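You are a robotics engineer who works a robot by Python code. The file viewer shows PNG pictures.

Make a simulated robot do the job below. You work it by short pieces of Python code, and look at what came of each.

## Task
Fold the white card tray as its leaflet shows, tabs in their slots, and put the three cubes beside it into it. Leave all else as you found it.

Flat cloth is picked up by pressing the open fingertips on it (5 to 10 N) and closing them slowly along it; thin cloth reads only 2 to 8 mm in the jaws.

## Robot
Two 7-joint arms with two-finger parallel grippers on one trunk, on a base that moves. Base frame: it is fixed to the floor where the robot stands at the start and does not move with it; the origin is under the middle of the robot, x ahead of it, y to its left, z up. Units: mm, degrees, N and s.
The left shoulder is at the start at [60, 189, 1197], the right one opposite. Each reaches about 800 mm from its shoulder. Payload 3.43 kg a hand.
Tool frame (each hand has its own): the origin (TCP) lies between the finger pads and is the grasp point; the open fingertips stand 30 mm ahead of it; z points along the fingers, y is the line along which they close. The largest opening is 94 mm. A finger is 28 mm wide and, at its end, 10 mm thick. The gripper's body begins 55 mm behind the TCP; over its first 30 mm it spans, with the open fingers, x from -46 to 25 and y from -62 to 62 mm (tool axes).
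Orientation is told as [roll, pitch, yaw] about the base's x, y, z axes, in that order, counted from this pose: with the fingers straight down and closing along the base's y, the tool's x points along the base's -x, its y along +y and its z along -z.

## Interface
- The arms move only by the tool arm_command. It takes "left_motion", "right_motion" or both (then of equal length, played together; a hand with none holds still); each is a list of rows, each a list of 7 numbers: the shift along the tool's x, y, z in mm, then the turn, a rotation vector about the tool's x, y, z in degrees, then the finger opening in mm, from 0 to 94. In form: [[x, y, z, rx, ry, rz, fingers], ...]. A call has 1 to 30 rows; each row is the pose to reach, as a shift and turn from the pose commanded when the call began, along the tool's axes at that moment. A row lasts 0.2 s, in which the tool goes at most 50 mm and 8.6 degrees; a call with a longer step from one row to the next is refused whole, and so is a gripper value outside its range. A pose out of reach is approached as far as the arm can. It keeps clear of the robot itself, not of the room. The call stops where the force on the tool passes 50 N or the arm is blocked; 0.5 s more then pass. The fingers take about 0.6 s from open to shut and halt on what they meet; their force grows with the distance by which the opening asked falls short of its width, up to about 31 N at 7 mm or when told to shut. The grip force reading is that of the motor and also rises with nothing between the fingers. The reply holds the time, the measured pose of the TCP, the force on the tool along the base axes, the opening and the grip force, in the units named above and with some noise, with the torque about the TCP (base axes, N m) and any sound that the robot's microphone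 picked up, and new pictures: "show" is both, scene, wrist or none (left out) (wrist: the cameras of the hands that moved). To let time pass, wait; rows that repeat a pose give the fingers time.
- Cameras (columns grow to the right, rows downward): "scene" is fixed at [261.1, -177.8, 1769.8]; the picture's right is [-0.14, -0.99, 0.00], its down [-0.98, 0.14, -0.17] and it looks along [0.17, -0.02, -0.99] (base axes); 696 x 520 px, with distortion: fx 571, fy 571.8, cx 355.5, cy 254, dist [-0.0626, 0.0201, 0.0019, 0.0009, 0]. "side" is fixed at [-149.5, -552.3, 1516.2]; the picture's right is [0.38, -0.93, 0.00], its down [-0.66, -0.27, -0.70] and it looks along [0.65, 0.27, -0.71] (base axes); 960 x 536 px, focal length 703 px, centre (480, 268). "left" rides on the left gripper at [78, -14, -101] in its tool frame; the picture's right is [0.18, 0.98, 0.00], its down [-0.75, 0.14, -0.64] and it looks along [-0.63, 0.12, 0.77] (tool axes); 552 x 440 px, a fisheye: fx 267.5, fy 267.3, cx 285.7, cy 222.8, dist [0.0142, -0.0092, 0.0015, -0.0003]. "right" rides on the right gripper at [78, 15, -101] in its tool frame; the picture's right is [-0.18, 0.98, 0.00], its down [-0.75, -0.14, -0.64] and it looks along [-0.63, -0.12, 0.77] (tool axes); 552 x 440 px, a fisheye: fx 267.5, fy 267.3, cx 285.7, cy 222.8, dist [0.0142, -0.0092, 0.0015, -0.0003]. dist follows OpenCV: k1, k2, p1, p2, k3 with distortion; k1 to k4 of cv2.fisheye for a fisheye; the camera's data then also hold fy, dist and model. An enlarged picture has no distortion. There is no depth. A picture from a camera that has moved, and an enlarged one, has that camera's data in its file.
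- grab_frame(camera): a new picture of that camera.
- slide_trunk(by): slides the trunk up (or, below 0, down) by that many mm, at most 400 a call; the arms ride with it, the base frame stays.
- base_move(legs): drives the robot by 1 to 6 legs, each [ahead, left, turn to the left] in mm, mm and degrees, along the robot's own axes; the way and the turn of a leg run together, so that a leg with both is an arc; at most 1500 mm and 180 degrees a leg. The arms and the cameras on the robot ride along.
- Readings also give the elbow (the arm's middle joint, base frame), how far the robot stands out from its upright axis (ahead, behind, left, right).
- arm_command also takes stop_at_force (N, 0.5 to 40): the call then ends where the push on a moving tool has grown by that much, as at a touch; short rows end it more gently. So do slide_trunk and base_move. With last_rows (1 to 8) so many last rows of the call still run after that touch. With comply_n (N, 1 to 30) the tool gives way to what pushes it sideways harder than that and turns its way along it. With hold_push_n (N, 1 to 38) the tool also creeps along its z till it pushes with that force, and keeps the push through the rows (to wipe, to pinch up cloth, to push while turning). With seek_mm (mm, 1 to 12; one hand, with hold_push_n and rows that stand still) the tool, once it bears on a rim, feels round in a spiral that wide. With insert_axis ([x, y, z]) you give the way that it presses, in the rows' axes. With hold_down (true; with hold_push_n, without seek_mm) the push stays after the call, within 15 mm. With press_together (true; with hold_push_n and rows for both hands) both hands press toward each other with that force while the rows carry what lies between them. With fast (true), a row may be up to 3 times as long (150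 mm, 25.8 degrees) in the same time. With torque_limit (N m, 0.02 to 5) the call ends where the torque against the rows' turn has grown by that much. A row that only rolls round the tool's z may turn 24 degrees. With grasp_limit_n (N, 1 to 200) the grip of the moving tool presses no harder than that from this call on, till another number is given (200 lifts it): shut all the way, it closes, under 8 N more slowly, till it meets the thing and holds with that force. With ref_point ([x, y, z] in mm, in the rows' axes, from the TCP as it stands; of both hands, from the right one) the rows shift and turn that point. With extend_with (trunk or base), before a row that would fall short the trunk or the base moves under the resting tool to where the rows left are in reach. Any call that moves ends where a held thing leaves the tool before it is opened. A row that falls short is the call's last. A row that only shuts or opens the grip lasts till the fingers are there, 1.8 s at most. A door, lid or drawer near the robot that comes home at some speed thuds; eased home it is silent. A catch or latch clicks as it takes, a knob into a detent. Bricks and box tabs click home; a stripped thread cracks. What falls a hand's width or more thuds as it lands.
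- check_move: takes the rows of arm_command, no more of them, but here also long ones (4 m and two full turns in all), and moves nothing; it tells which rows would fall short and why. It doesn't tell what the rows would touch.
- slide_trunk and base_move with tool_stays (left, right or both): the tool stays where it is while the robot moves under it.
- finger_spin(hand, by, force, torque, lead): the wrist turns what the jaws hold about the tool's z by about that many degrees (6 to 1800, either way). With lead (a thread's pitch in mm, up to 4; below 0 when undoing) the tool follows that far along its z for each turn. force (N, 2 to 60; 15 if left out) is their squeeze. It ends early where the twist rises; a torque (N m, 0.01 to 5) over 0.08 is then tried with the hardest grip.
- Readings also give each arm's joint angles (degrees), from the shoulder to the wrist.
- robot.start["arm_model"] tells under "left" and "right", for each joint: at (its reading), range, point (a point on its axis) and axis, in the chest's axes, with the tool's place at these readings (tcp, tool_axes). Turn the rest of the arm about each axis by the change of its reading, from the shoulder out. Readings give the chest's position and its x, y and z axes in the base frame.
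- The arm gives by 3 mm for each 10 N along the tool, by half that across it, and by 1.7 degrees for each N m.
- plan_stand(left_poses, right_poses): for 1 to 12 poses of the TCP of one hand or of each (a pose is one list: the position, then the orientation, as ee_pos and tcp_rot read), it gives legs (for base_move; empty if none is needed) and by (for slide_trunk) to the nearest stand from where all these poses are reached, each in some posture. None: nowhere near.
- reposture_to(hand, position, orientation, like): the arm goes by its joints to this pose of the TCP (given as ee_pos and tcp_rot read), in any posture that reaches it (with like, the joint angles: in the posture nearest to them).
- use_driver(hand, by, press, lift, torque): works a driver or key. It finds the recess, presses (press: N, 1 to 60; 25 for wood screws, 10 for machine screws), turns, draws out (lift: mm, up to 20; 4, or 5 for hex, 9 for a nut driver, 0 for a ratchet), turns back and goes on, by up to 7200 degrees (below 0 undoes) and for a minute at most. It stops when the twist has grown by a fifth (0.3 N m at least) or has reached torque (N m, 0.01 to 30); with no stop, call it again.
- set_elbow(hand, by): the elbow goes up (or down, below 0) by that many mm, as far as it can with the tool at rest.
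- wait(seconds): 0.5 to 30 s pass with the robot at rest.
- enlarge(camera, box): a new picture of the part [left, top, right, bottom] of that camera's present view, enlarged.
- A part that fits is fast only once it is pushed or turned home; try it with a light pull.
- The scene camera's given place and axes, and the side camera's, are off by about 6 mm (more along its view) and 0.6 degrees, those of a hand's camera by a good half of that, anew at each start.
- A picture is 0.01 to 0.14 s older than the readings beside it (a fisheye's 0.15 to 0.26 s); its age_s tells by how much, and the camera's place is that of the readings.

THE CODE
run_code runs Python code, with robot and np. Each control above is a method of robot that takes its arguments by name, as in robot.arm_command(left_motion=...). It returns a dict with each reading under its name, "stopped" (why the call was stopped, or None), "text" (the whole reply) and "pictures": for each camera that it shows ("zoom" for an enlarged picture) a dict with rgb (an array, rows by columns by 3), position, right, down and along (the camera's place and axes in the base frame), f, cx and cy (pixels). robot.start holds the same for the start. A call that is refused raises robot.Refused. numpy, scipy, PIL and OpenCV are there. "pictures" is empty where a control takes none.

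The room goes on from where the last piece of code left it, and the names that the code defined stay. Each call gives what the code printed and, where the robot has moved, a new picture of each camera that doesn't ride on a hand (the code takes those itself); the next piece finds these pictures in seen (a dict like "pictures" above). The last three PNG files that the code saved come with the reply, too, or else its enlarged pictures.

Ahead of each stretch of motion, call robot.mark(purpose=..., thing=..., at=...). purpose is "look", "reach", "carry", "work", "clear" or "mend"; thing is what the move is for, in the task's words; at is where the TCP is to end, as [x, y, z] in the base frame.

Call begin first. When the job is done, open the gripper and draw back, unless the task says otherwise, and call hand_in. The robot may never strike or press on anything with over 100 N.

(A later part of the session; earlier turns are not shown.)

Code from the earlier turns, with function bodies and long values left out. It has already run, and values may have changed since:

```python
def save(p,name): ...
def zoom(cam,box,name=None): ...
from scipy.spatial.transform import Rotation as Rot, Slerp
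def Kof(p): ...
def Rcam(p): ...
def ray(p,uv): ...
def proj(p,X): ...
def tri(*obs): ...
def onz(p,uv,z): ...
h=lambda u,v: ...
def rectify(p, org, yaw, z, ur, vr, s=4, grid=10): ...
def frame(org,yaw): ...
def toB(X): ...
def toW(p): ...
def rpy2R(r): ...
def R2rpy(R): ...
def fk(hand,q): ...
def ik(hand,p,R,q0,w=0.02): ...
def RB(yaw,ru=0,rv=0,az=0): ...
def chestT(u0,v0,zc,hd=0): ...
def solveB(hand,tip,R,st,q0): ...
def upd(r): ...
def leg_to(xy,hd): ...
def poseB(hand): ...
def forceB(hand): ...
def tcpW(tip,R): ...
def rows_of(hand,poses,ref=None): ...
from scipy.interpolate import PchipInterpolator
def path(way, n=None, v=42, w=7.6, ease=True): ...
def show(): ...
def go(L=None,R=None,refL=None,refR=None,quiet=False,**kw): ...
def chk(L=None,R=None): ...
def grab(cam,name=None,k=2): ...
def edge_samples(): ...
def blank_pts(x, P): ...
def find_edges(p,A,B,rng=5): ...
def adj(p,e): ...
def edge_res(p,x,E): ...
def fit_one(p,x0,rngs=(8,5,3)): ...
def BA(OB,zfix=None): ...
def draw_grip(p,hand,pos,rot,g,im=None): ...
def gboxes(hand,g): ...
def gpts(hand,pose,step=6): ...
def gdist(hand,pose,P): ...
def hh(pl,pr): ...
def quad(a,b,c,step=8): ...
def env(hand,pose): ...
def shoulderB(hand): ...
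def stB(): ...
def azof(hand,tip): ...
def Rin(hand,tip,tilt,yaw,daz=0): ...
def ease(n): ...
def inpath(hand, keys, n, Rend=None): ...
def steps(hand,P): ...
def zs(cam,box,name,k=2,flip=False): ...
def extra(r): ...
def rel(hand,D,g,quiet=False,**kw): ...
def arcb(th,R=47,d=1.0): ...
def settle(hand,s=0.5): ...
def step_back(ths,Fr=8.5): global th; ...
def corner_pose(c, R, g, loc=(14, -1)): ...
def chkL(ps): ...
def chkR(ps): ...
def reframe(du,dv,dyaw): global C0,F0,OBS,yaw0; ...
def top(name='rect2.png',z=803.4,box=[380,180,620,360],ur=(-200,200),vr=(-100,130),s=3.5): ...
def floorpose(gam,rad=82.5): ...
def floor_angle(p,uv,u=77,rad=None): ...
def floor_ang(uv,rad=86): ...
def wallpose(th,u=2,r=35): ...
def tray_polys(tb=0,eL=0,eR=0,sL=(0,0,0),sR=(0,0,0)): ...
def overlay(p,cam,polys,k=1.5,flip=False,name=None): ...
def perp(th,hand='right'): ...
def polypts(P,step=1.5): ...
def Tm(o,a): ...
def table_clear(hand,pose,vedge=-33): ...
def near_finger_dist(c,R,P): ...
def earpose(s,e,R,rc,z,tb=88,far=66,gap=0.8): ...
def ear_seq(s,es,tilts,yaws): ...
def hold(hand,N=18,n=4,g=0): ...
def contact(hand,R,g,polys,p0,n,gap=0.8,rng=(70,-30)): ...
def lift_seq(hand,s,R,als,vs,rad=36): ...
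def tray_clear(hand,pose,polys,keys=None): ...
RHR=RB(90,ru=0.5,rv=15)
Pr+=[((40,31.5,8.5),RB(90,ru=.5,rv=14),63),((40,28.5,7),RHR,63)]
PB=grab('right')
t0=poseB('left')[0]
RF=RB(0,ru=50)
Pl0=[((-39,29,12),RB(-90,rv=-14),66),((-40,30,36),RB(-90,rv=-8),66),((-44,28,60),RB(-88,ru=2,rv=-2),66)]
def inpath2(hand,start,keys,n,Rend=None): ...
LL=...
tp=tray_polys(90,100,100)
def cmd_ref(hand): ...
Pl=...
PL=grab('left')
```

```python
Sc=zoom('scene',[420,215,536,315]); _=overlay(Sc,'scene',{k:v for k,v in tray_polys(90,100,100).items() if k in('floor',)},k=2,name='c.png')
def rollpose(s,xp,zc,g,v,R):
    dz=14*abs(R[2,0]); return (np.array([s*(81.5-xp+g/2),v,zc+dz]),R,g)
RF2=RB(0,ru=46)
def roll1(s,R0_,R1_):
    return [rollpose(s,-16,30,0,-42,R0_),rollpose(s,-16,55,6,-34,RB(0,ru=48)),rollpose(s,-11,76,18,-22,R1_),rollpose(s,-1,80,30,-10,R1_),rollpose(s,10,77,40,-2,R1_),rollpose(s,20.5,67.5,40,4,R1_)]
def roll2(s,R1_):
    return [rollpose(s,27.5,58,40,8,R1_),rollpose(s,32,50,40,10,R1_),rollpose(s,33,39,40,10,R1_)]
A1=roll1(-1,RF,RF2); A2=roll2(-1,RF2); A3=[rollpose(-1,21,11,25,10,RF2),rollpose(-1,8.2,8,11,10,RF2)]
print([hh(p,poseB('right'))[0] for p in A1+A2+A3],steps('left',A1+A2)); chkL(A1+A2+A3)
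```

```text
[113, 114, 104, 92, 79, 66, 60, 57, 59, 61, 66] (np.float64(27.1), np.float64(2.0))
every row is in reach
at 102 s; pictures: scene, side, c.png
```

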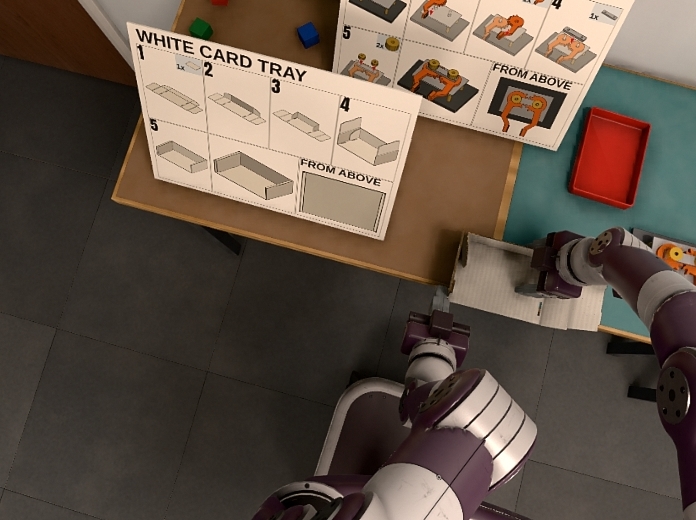

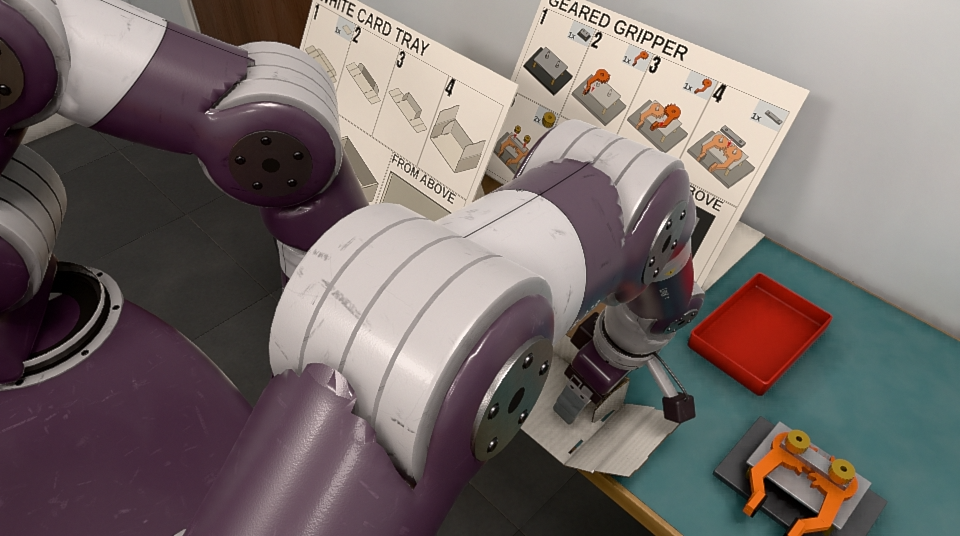

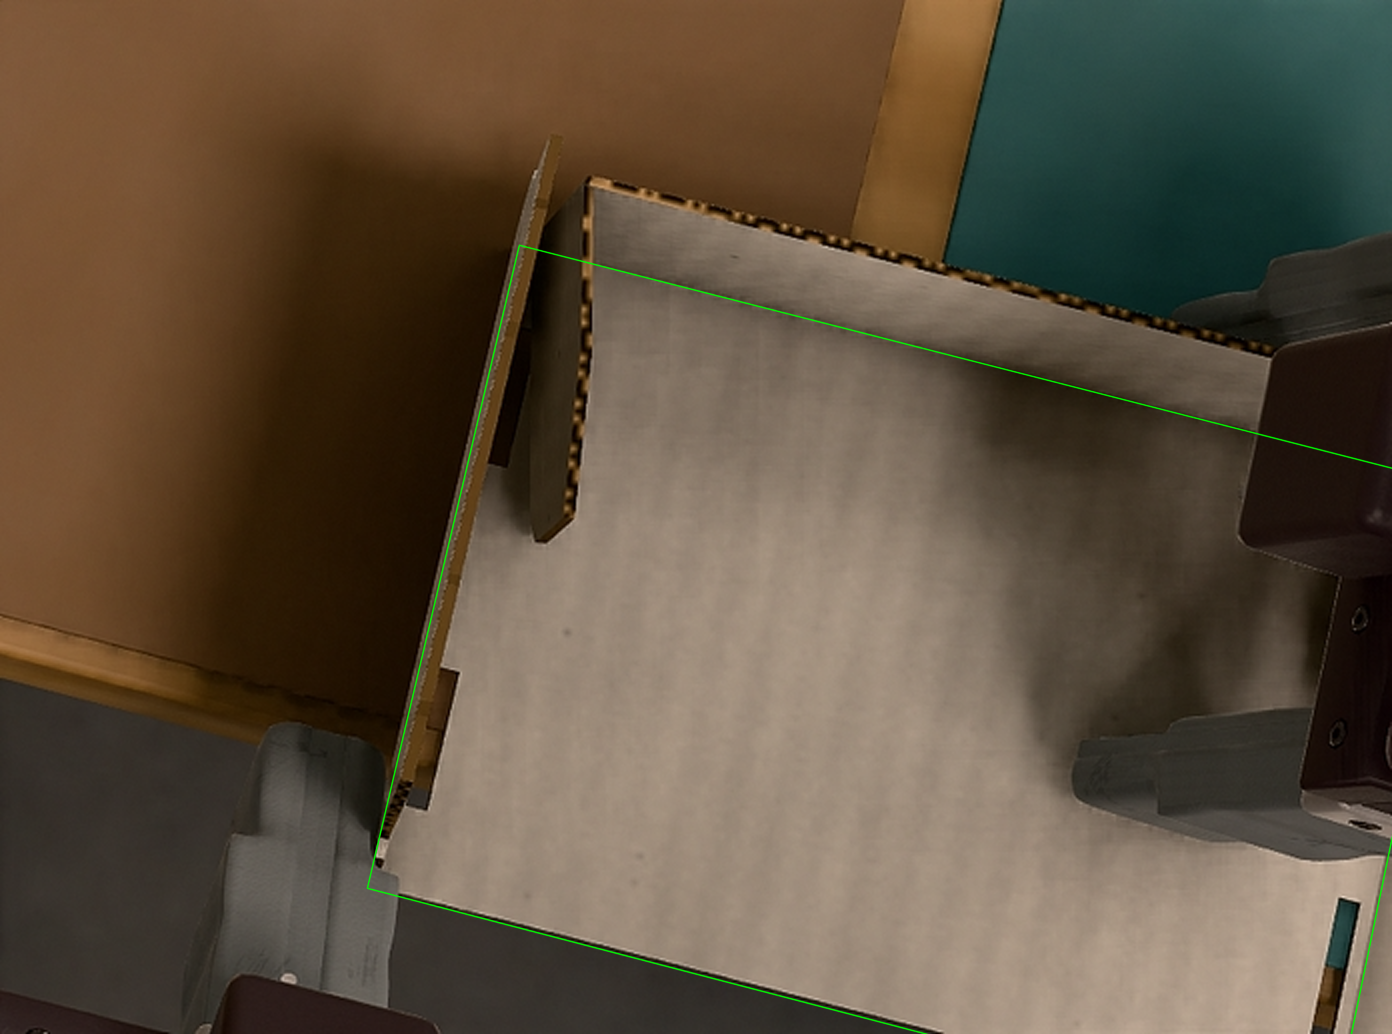

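View /workdir/runs/start0/c.png

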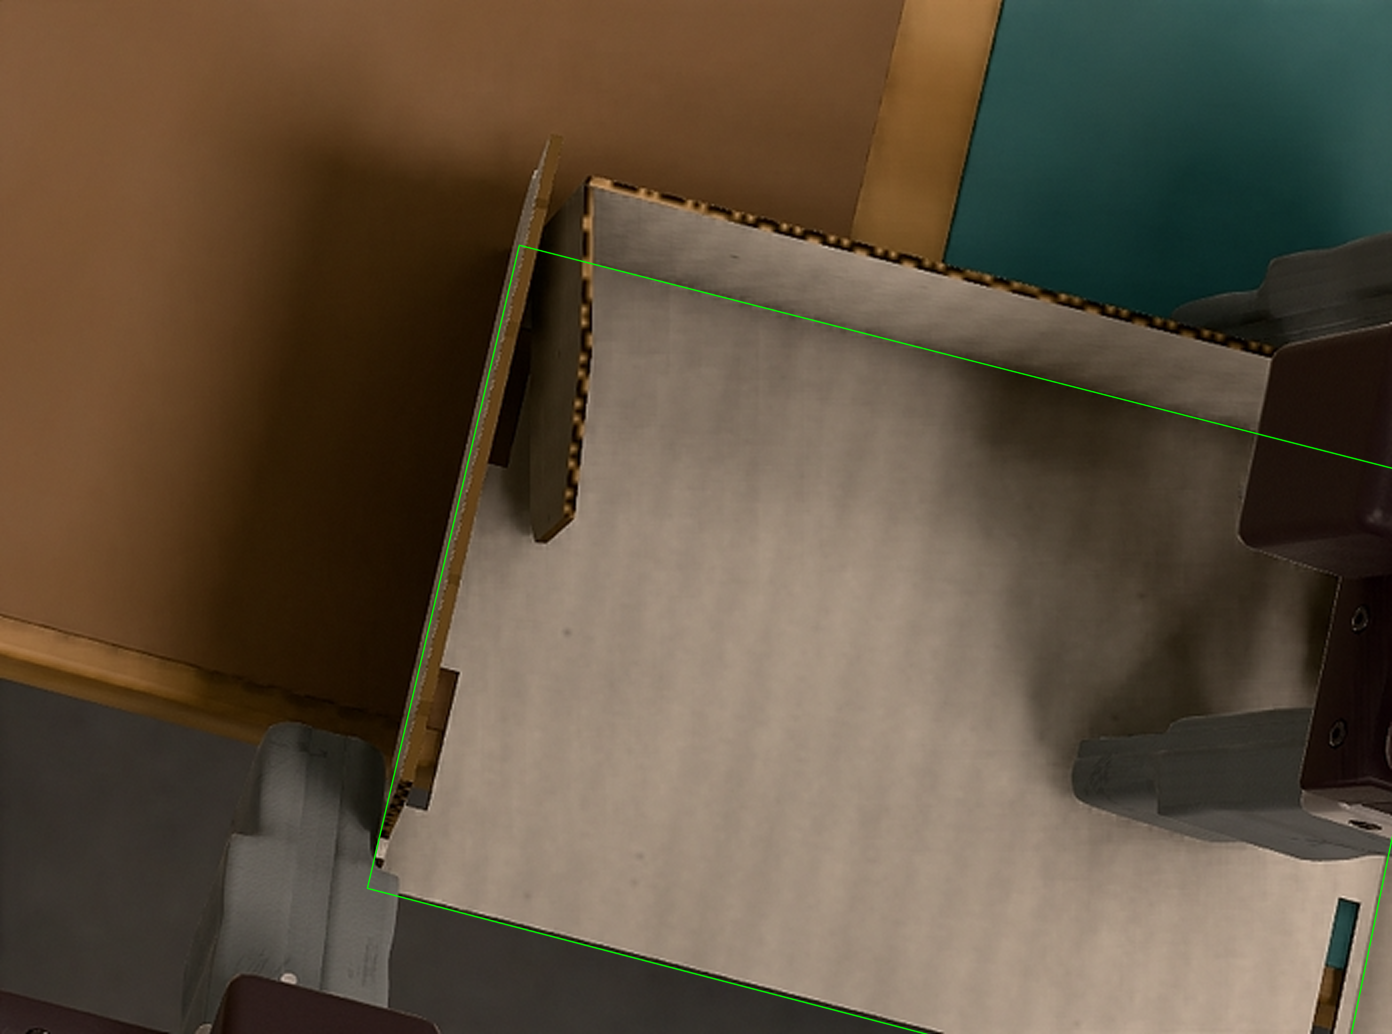

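```python
robot.mark(purpose='work',thing='left flap of the tray (roll over, tabs into slots)',at=tcpW(*A3[-1][:2]))
r=go(L=A1)
_=zs('left',[170,30,410,220],'a.png',k=1.7,flip=True); _=zs('scene',[420,215,536,315],'c.png',k=1.5)
```

```text
left tip [-81.64, 5.63, 78.21] z [-0.004, 0.724, -0.69] y [-1.0, -0.002, 0.004] g 39.6 gf 0.0 F [-2.2  0.3  1.6] q [-26.1, 20.4, 69.4, 86.7, 31.5, -43.2, -2.9] elb [-106.2 -207.1  505.8]
right tip [40.22, 31.48, 4.18] z [-0.254, -0.01, -0.967] y [0.006, -1.0, 0.008] g 64.0 gf 0.0 F [ 0.7  0.3 23.4] q [-11.8, 54.0, 37.7, 57.7, 28.5, 32.2, -106.2] elb [ 125.4 -135.4  443.6]
at 104 s; pictures: scene, side, a.png, c.png
```

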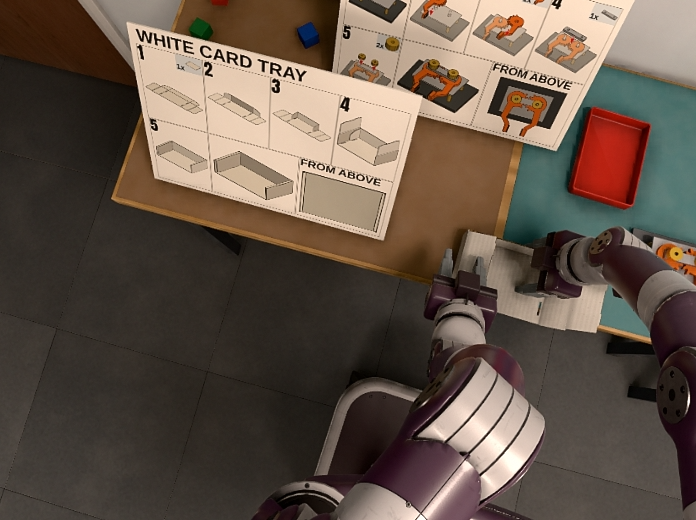

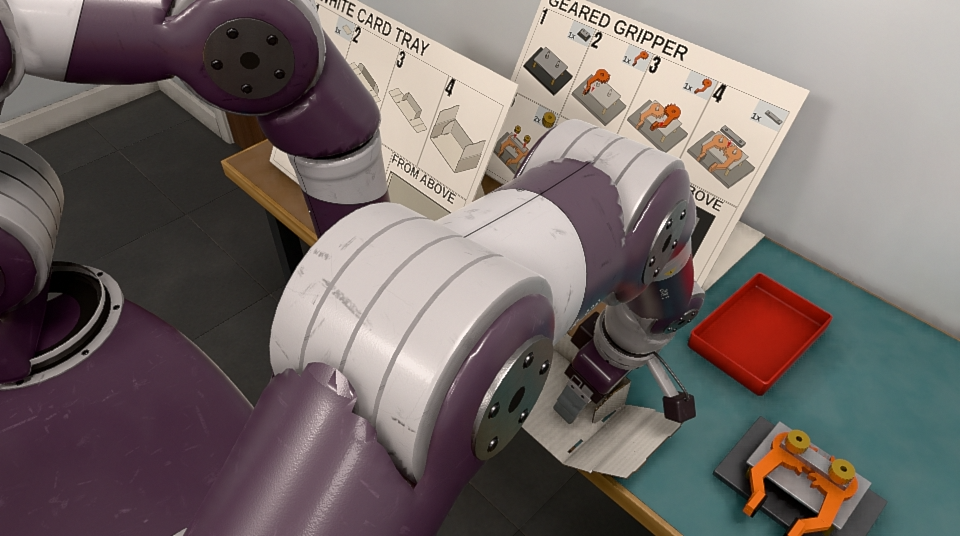

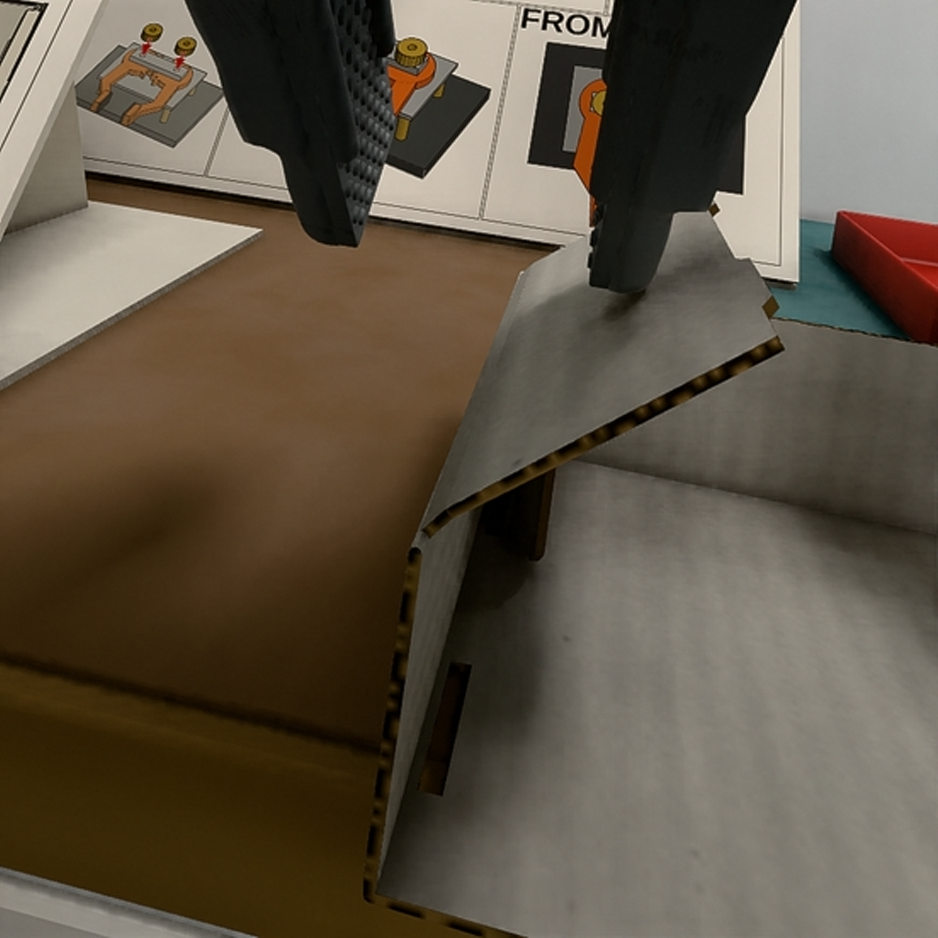

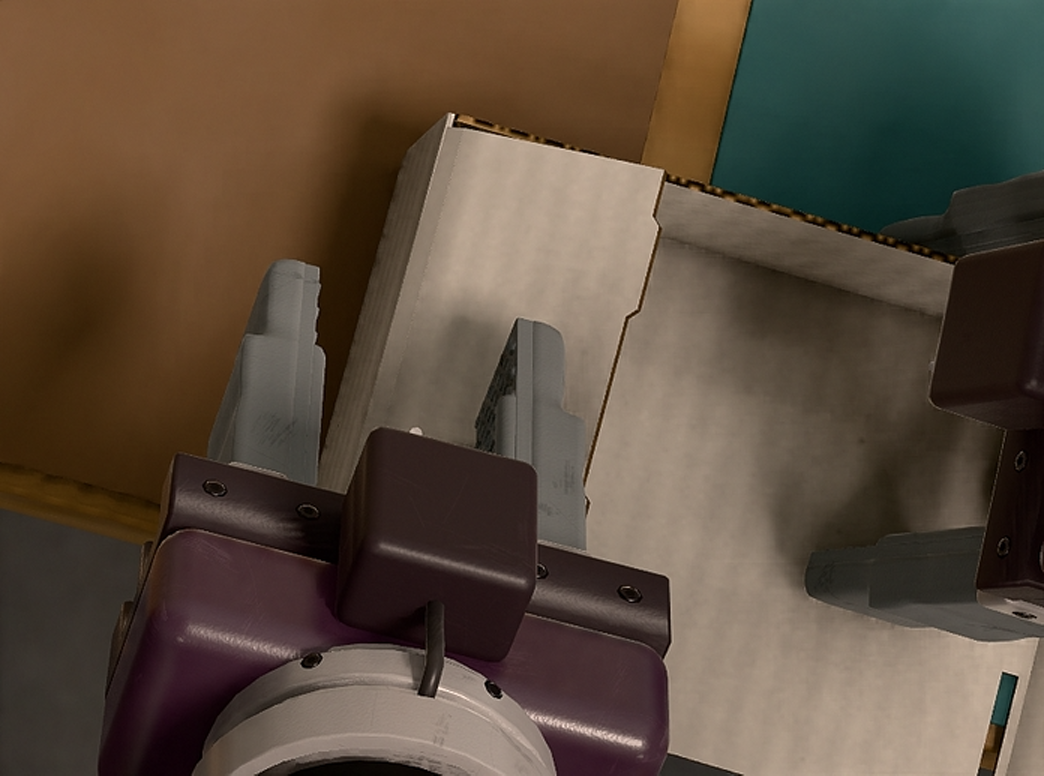

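```python
_=top(box=[420,210,600,345],ur=(-110,130),vr=(-80,90),s=5)
PLz=zoom('left',[170,30,410,220]); _=overlay(PLz,'left',{k:v for k,v in tray_polys(90,100,100,sL=(91,27,25)).items() if k in('floor','wallL','flapL','spineL')},k=1.7,flip=True,name='a.png')
```

```text
at 104 s; pictures: rect2.png, a.png
```

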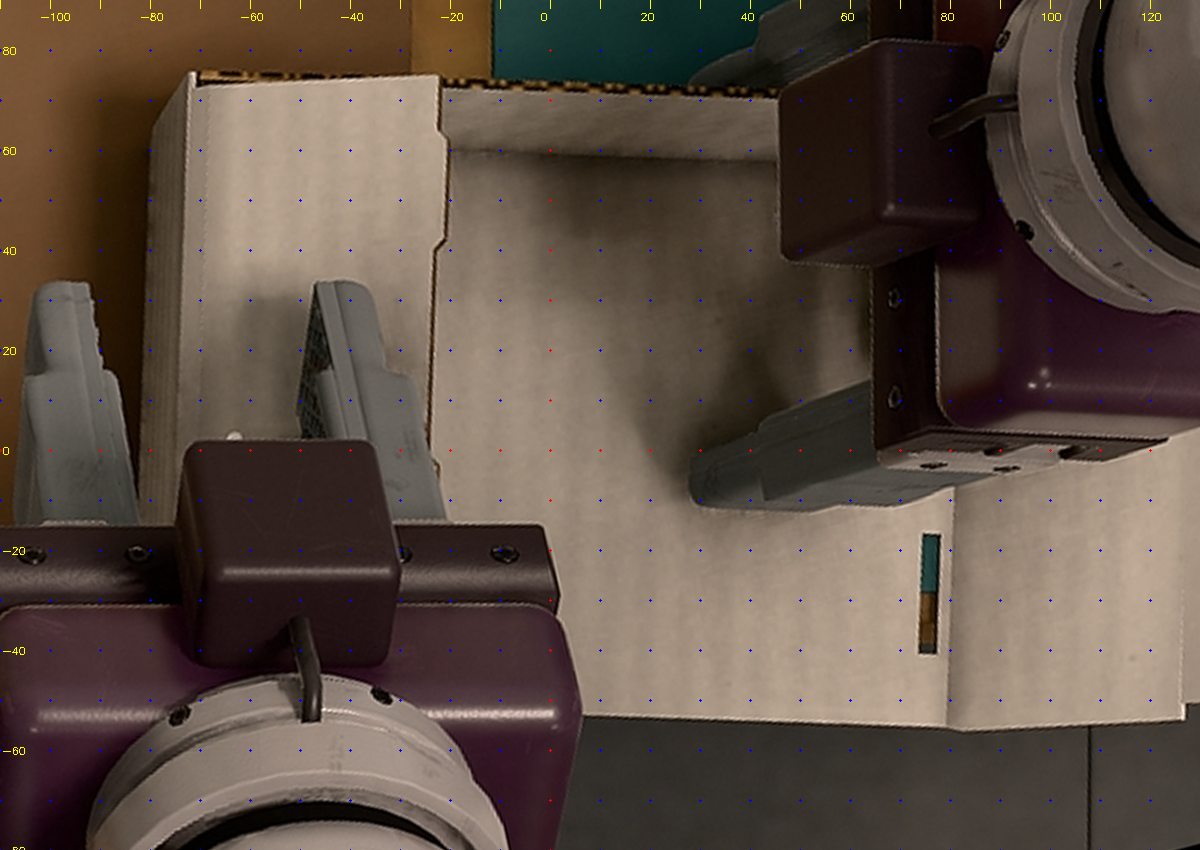

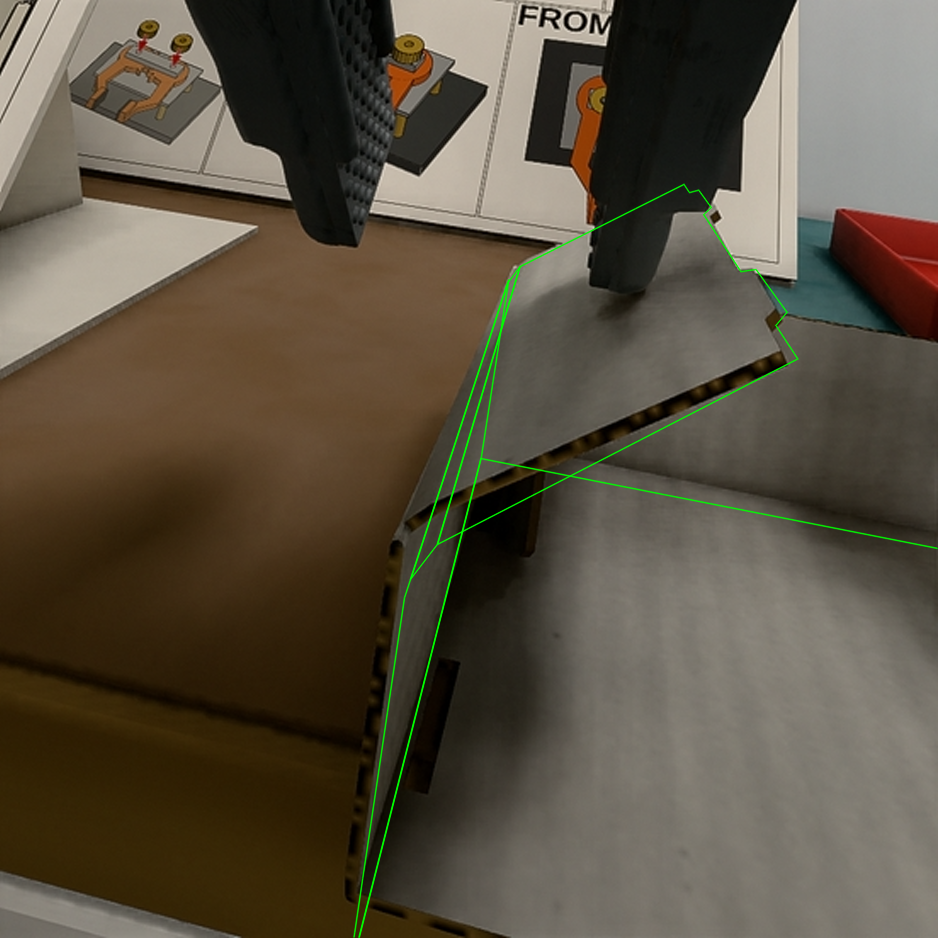

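```python
reframe(0.3,3.95,-2.0); print(poseB('left')[0])
VL=0
A2=[rollpose(-1,27.5,58,40,VL,RF2),rollpose(-1,32,50,40,VL,RF2),rollpose(-1,34,41,40,VL,RF2),rollpose(-1,33.5,33,37,VL,RF2)]
r=go(L=A2)
_=zs('left',[170,30,410,220],'a.png',k=1.7,flip=True); _=zs('scene',[420,215,536,315],'c.png',k=1.5)
```

```text
[-82.   -1.2  78.2]
left tip [-66.13, -0.17, 42.91] z [0.0, 0.714, -0.7] y [-1.0, -0.003, -0.004] g 36.5 gf 0.1 F [-0.  -0.2  2.2] q [-27.4, 28.3, 69.7, 79.9, 29.8, -43.7, -1.3] elb [ -88.6 -205.7  476.8]
right tip [38.93, 28.87, 4.3] z [-0.255, -0.017, -0.967] y [0.04, -0.999, 0.007] g 63.9 gf 0.1 F [-0.   1.3 21.3] q [-11.8, 53.8, 37.8, 57.7, 28.7, 32.1, -106.5] elb [ 129.8 -134.9  443.6]
at 105 s; pictures: scene, side, a.png, c.png
```

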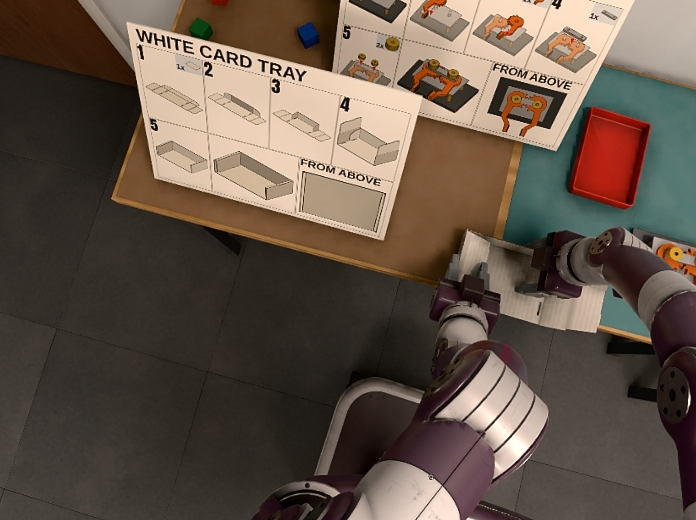

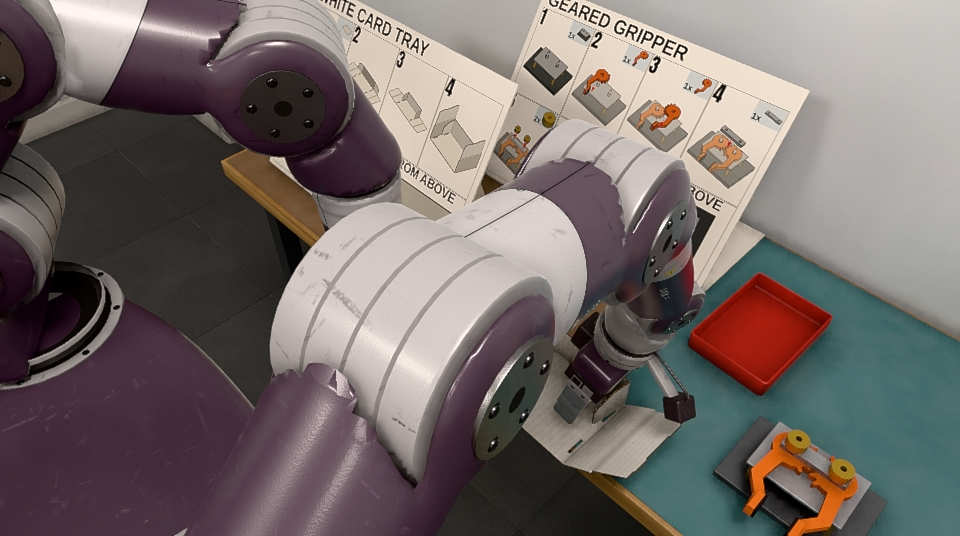

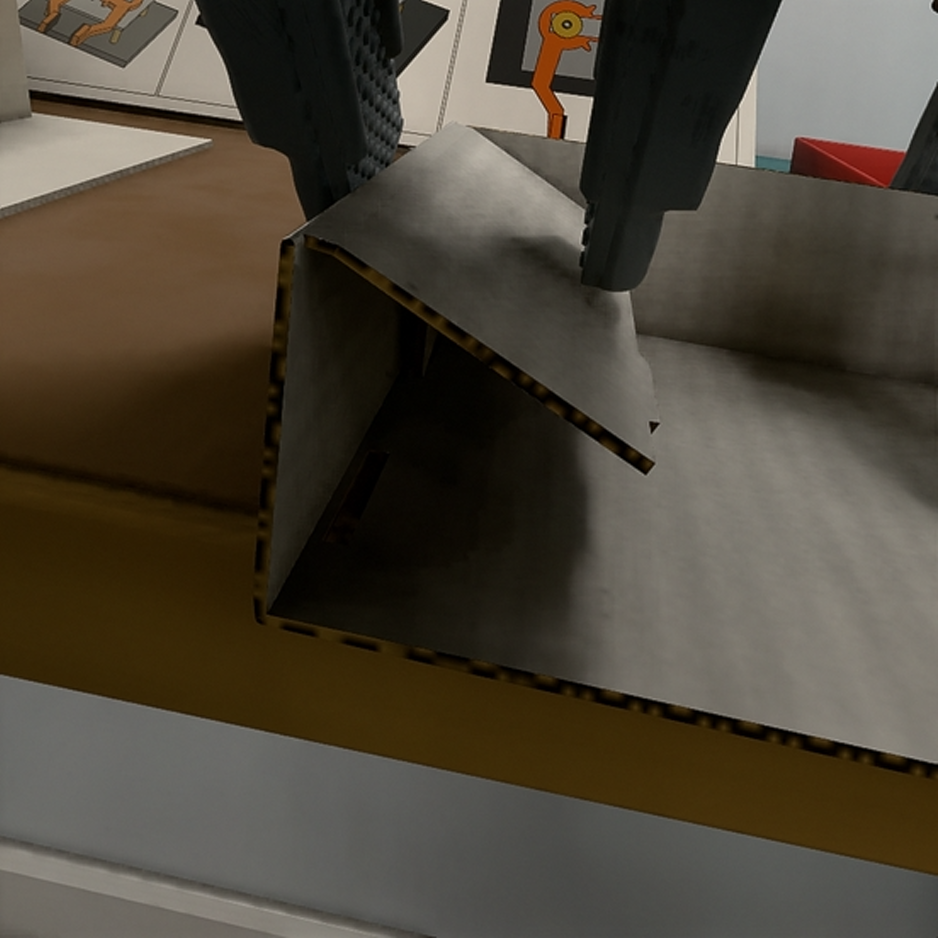

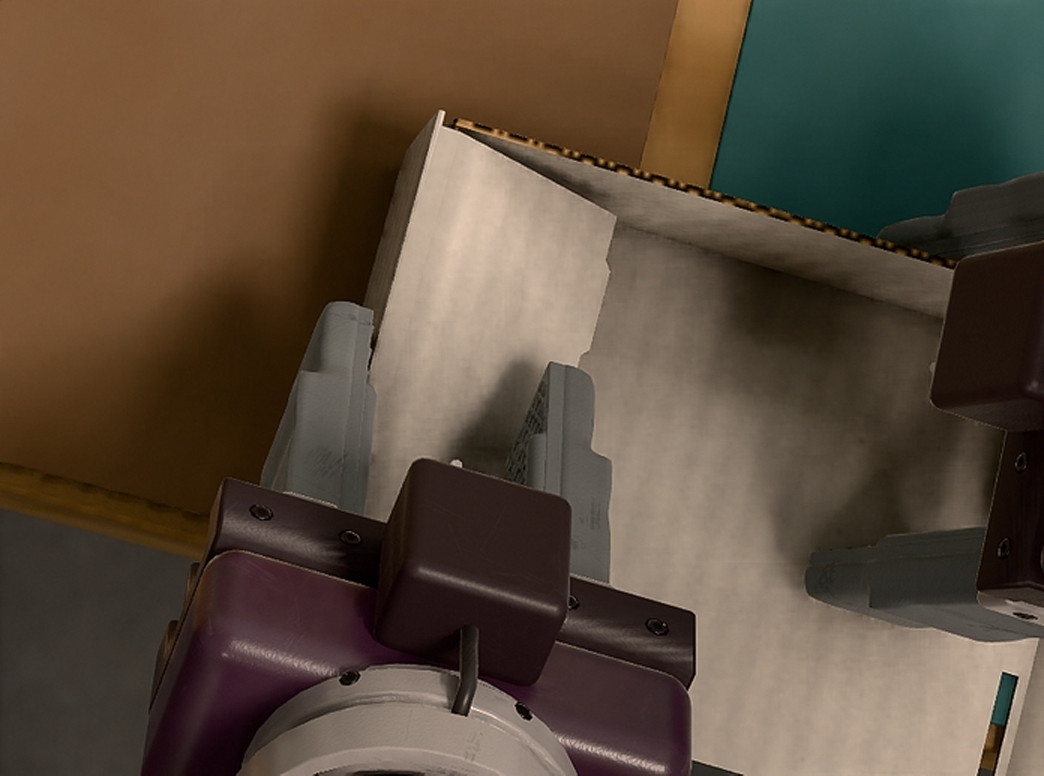

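```python
A3=[rollpose(-1,32.5,27,37,VL,RF2),rollpose(-1,28.5,20,32.5,VL,RF2),rollpose(-1,24,14.5,27.5,VL,RF2),rollpose(-1,20,11.5,23.5,VL,RF2)]
r=go(L=A3)
_=zs('left',[190,50,390,220],'a.png',k=1.7,flip=True); _=zs('scene',[420,215,536,315],'c.png',k=1.5); _=zs('right',[240,200,400,320],'b.png',k=1.5)
```

```text
left tip [-72.76, -0.06, 21.2] z [-0.001, 0.721, -0.693] y [-1.0, 0.001, 0.004] g 23.1 gf 0.0 F [1.2 0.7 1.4] q [-26.4, 33.1, 70.6, 76.1, 27.9, -45.9, -0.5] elb [ -88.3 -202.   454.6]
right tip [38.93, 28.85, 4.3] z [-0.255, -0.017, -0.967] y [0.042, -0.999, 0.007] g 63.9 gf 0.0 F [-1.6  0.1 22. ] q [-11.8, 53.8, 37.8, 57.8, 28.7, 32.1, -106.5] elb [ 130.5 -133.8  448.5]
at 107 s; pictures: scene, side, a.png, c.png, b.png
```

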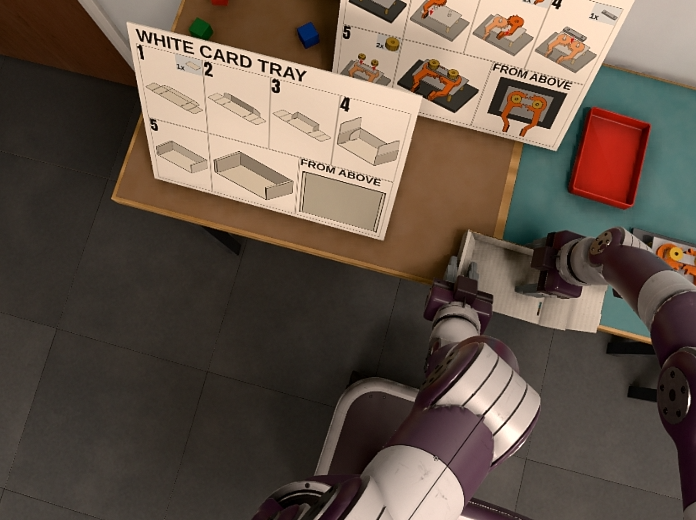

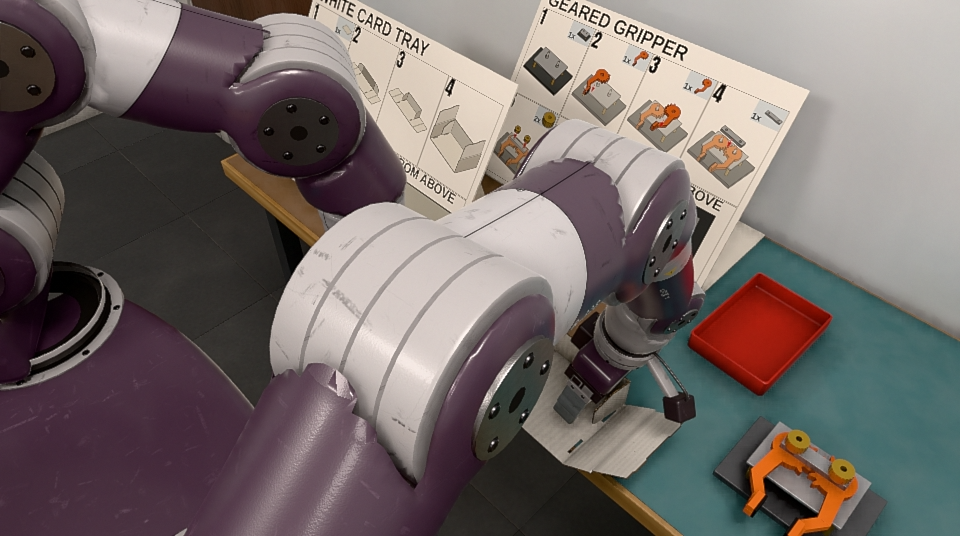

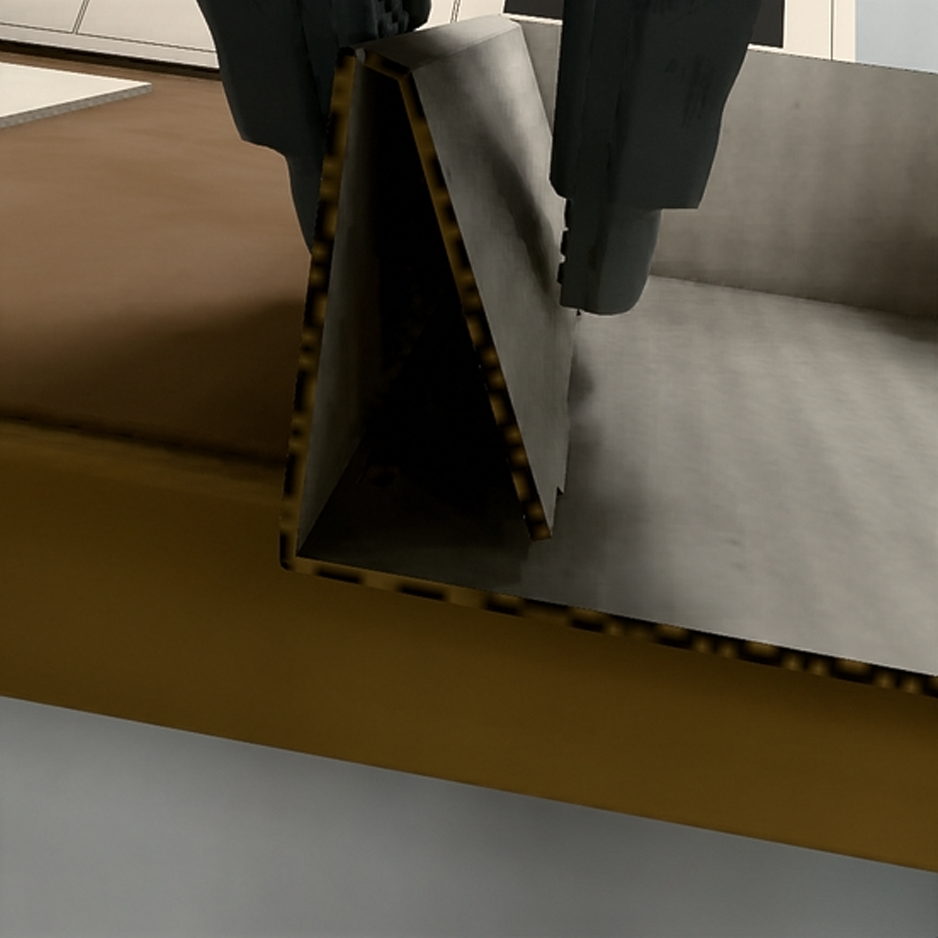

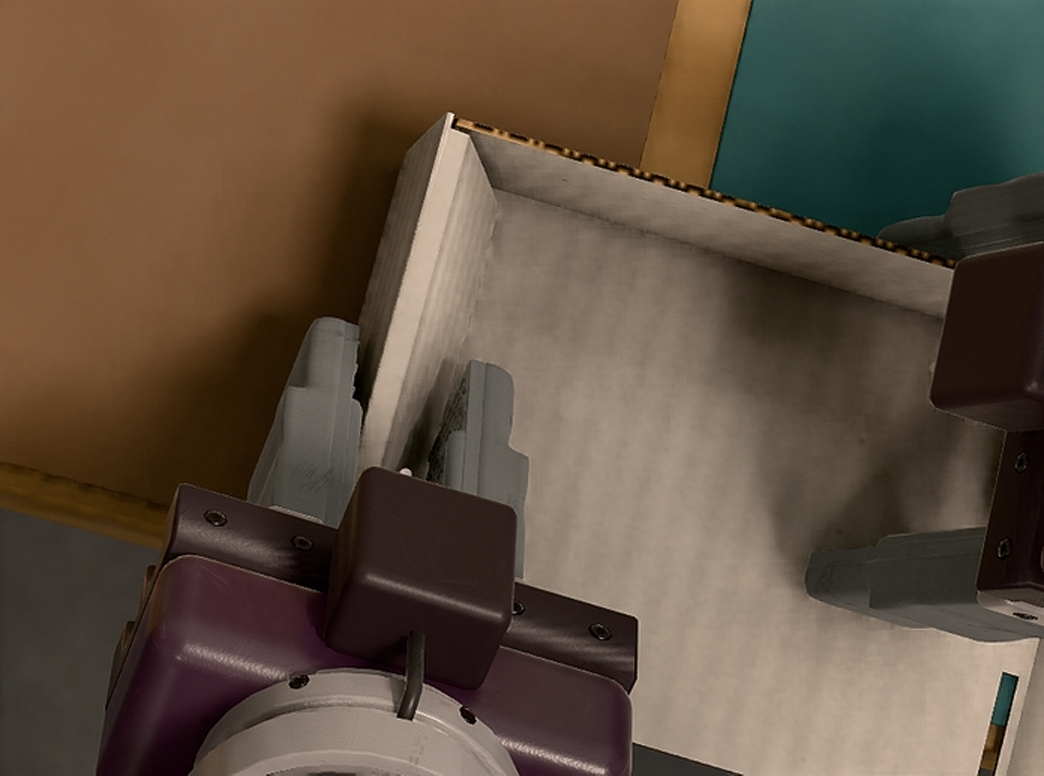

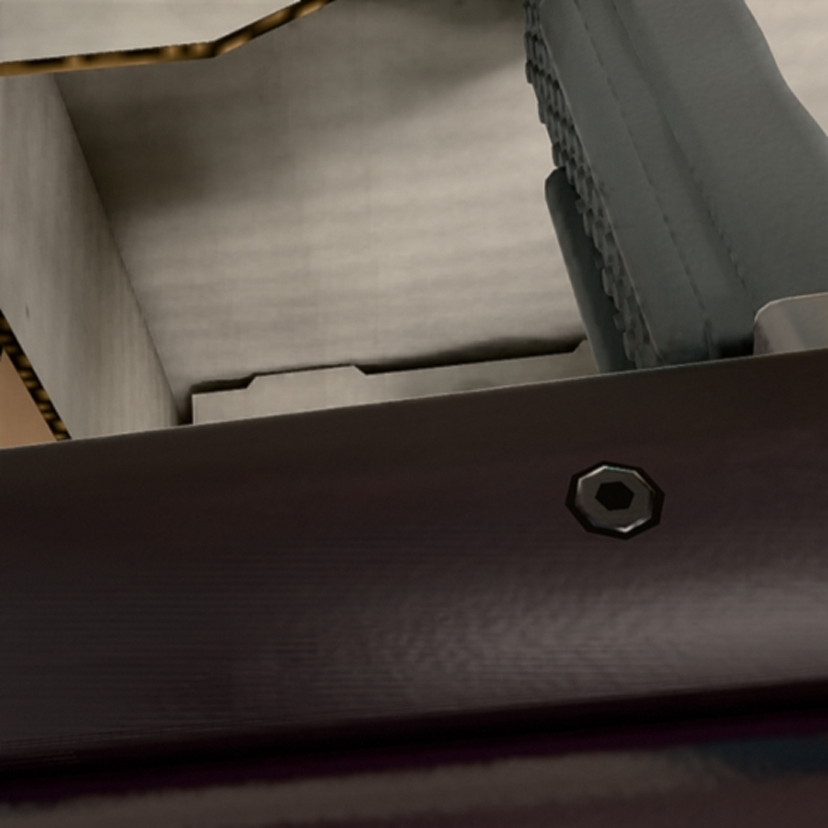

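```python
A4=[rollpose(-1,15.7,11.2,19.3,VL,RF2),rollpose(-1,12,11.2,15.6,VL,RF2),rollpose(-1,8.5,11.2,12,VL,RF2),rollpose(-1,8.5,11.2,12,VL,RF2)]
r=go(L=A4); print([ (k,v) for k,v in r.items() if 'sound' in k or 'heard' in k])
_=zs('left',[190,50,390,220],'a.png',k=1.7,flip=True); _=zs('scene',[420,215,536,315],'c.png',k=1.5); _=zs('right',[240,200,400,320],'b.png',k=1.5)
```

```text
t 108.3 stopped: stopped in row 4 (left hand): the held thing left the tool; the commanded pose is now the measured one ['stopped in row 4 (left hand): the held thing left the tool; the commanded pose is now the measured one']
left tip [-78.51, 1.28, 21.2] z [-0.004, 0.721, -0.693] y [-1.0, -0.005, -0.0] g 11.9 gf 1.5 F [ 1.5  1.3 -1.3] q [-25.1, 32.9, 71.1, 76.2, 26.4, -46.3, 0.2] elb [ -89.7 -196.4  456.5]
right tip [38.98, 29.0, 4.4] z [-0.255, -0.017, -0.967] y [0.04, -0.999, 0.007] g 64.0 gf 0.0 F [-1.7 -0.  21.8] q [-11.8, 53.8, 37.8, 57.8, 28.7, 32.1, -106.4] elb [ 130.5 -133.8  448.5]
[]
at 108 s; pictures: scene, side, a.png, c.png, b.png
```

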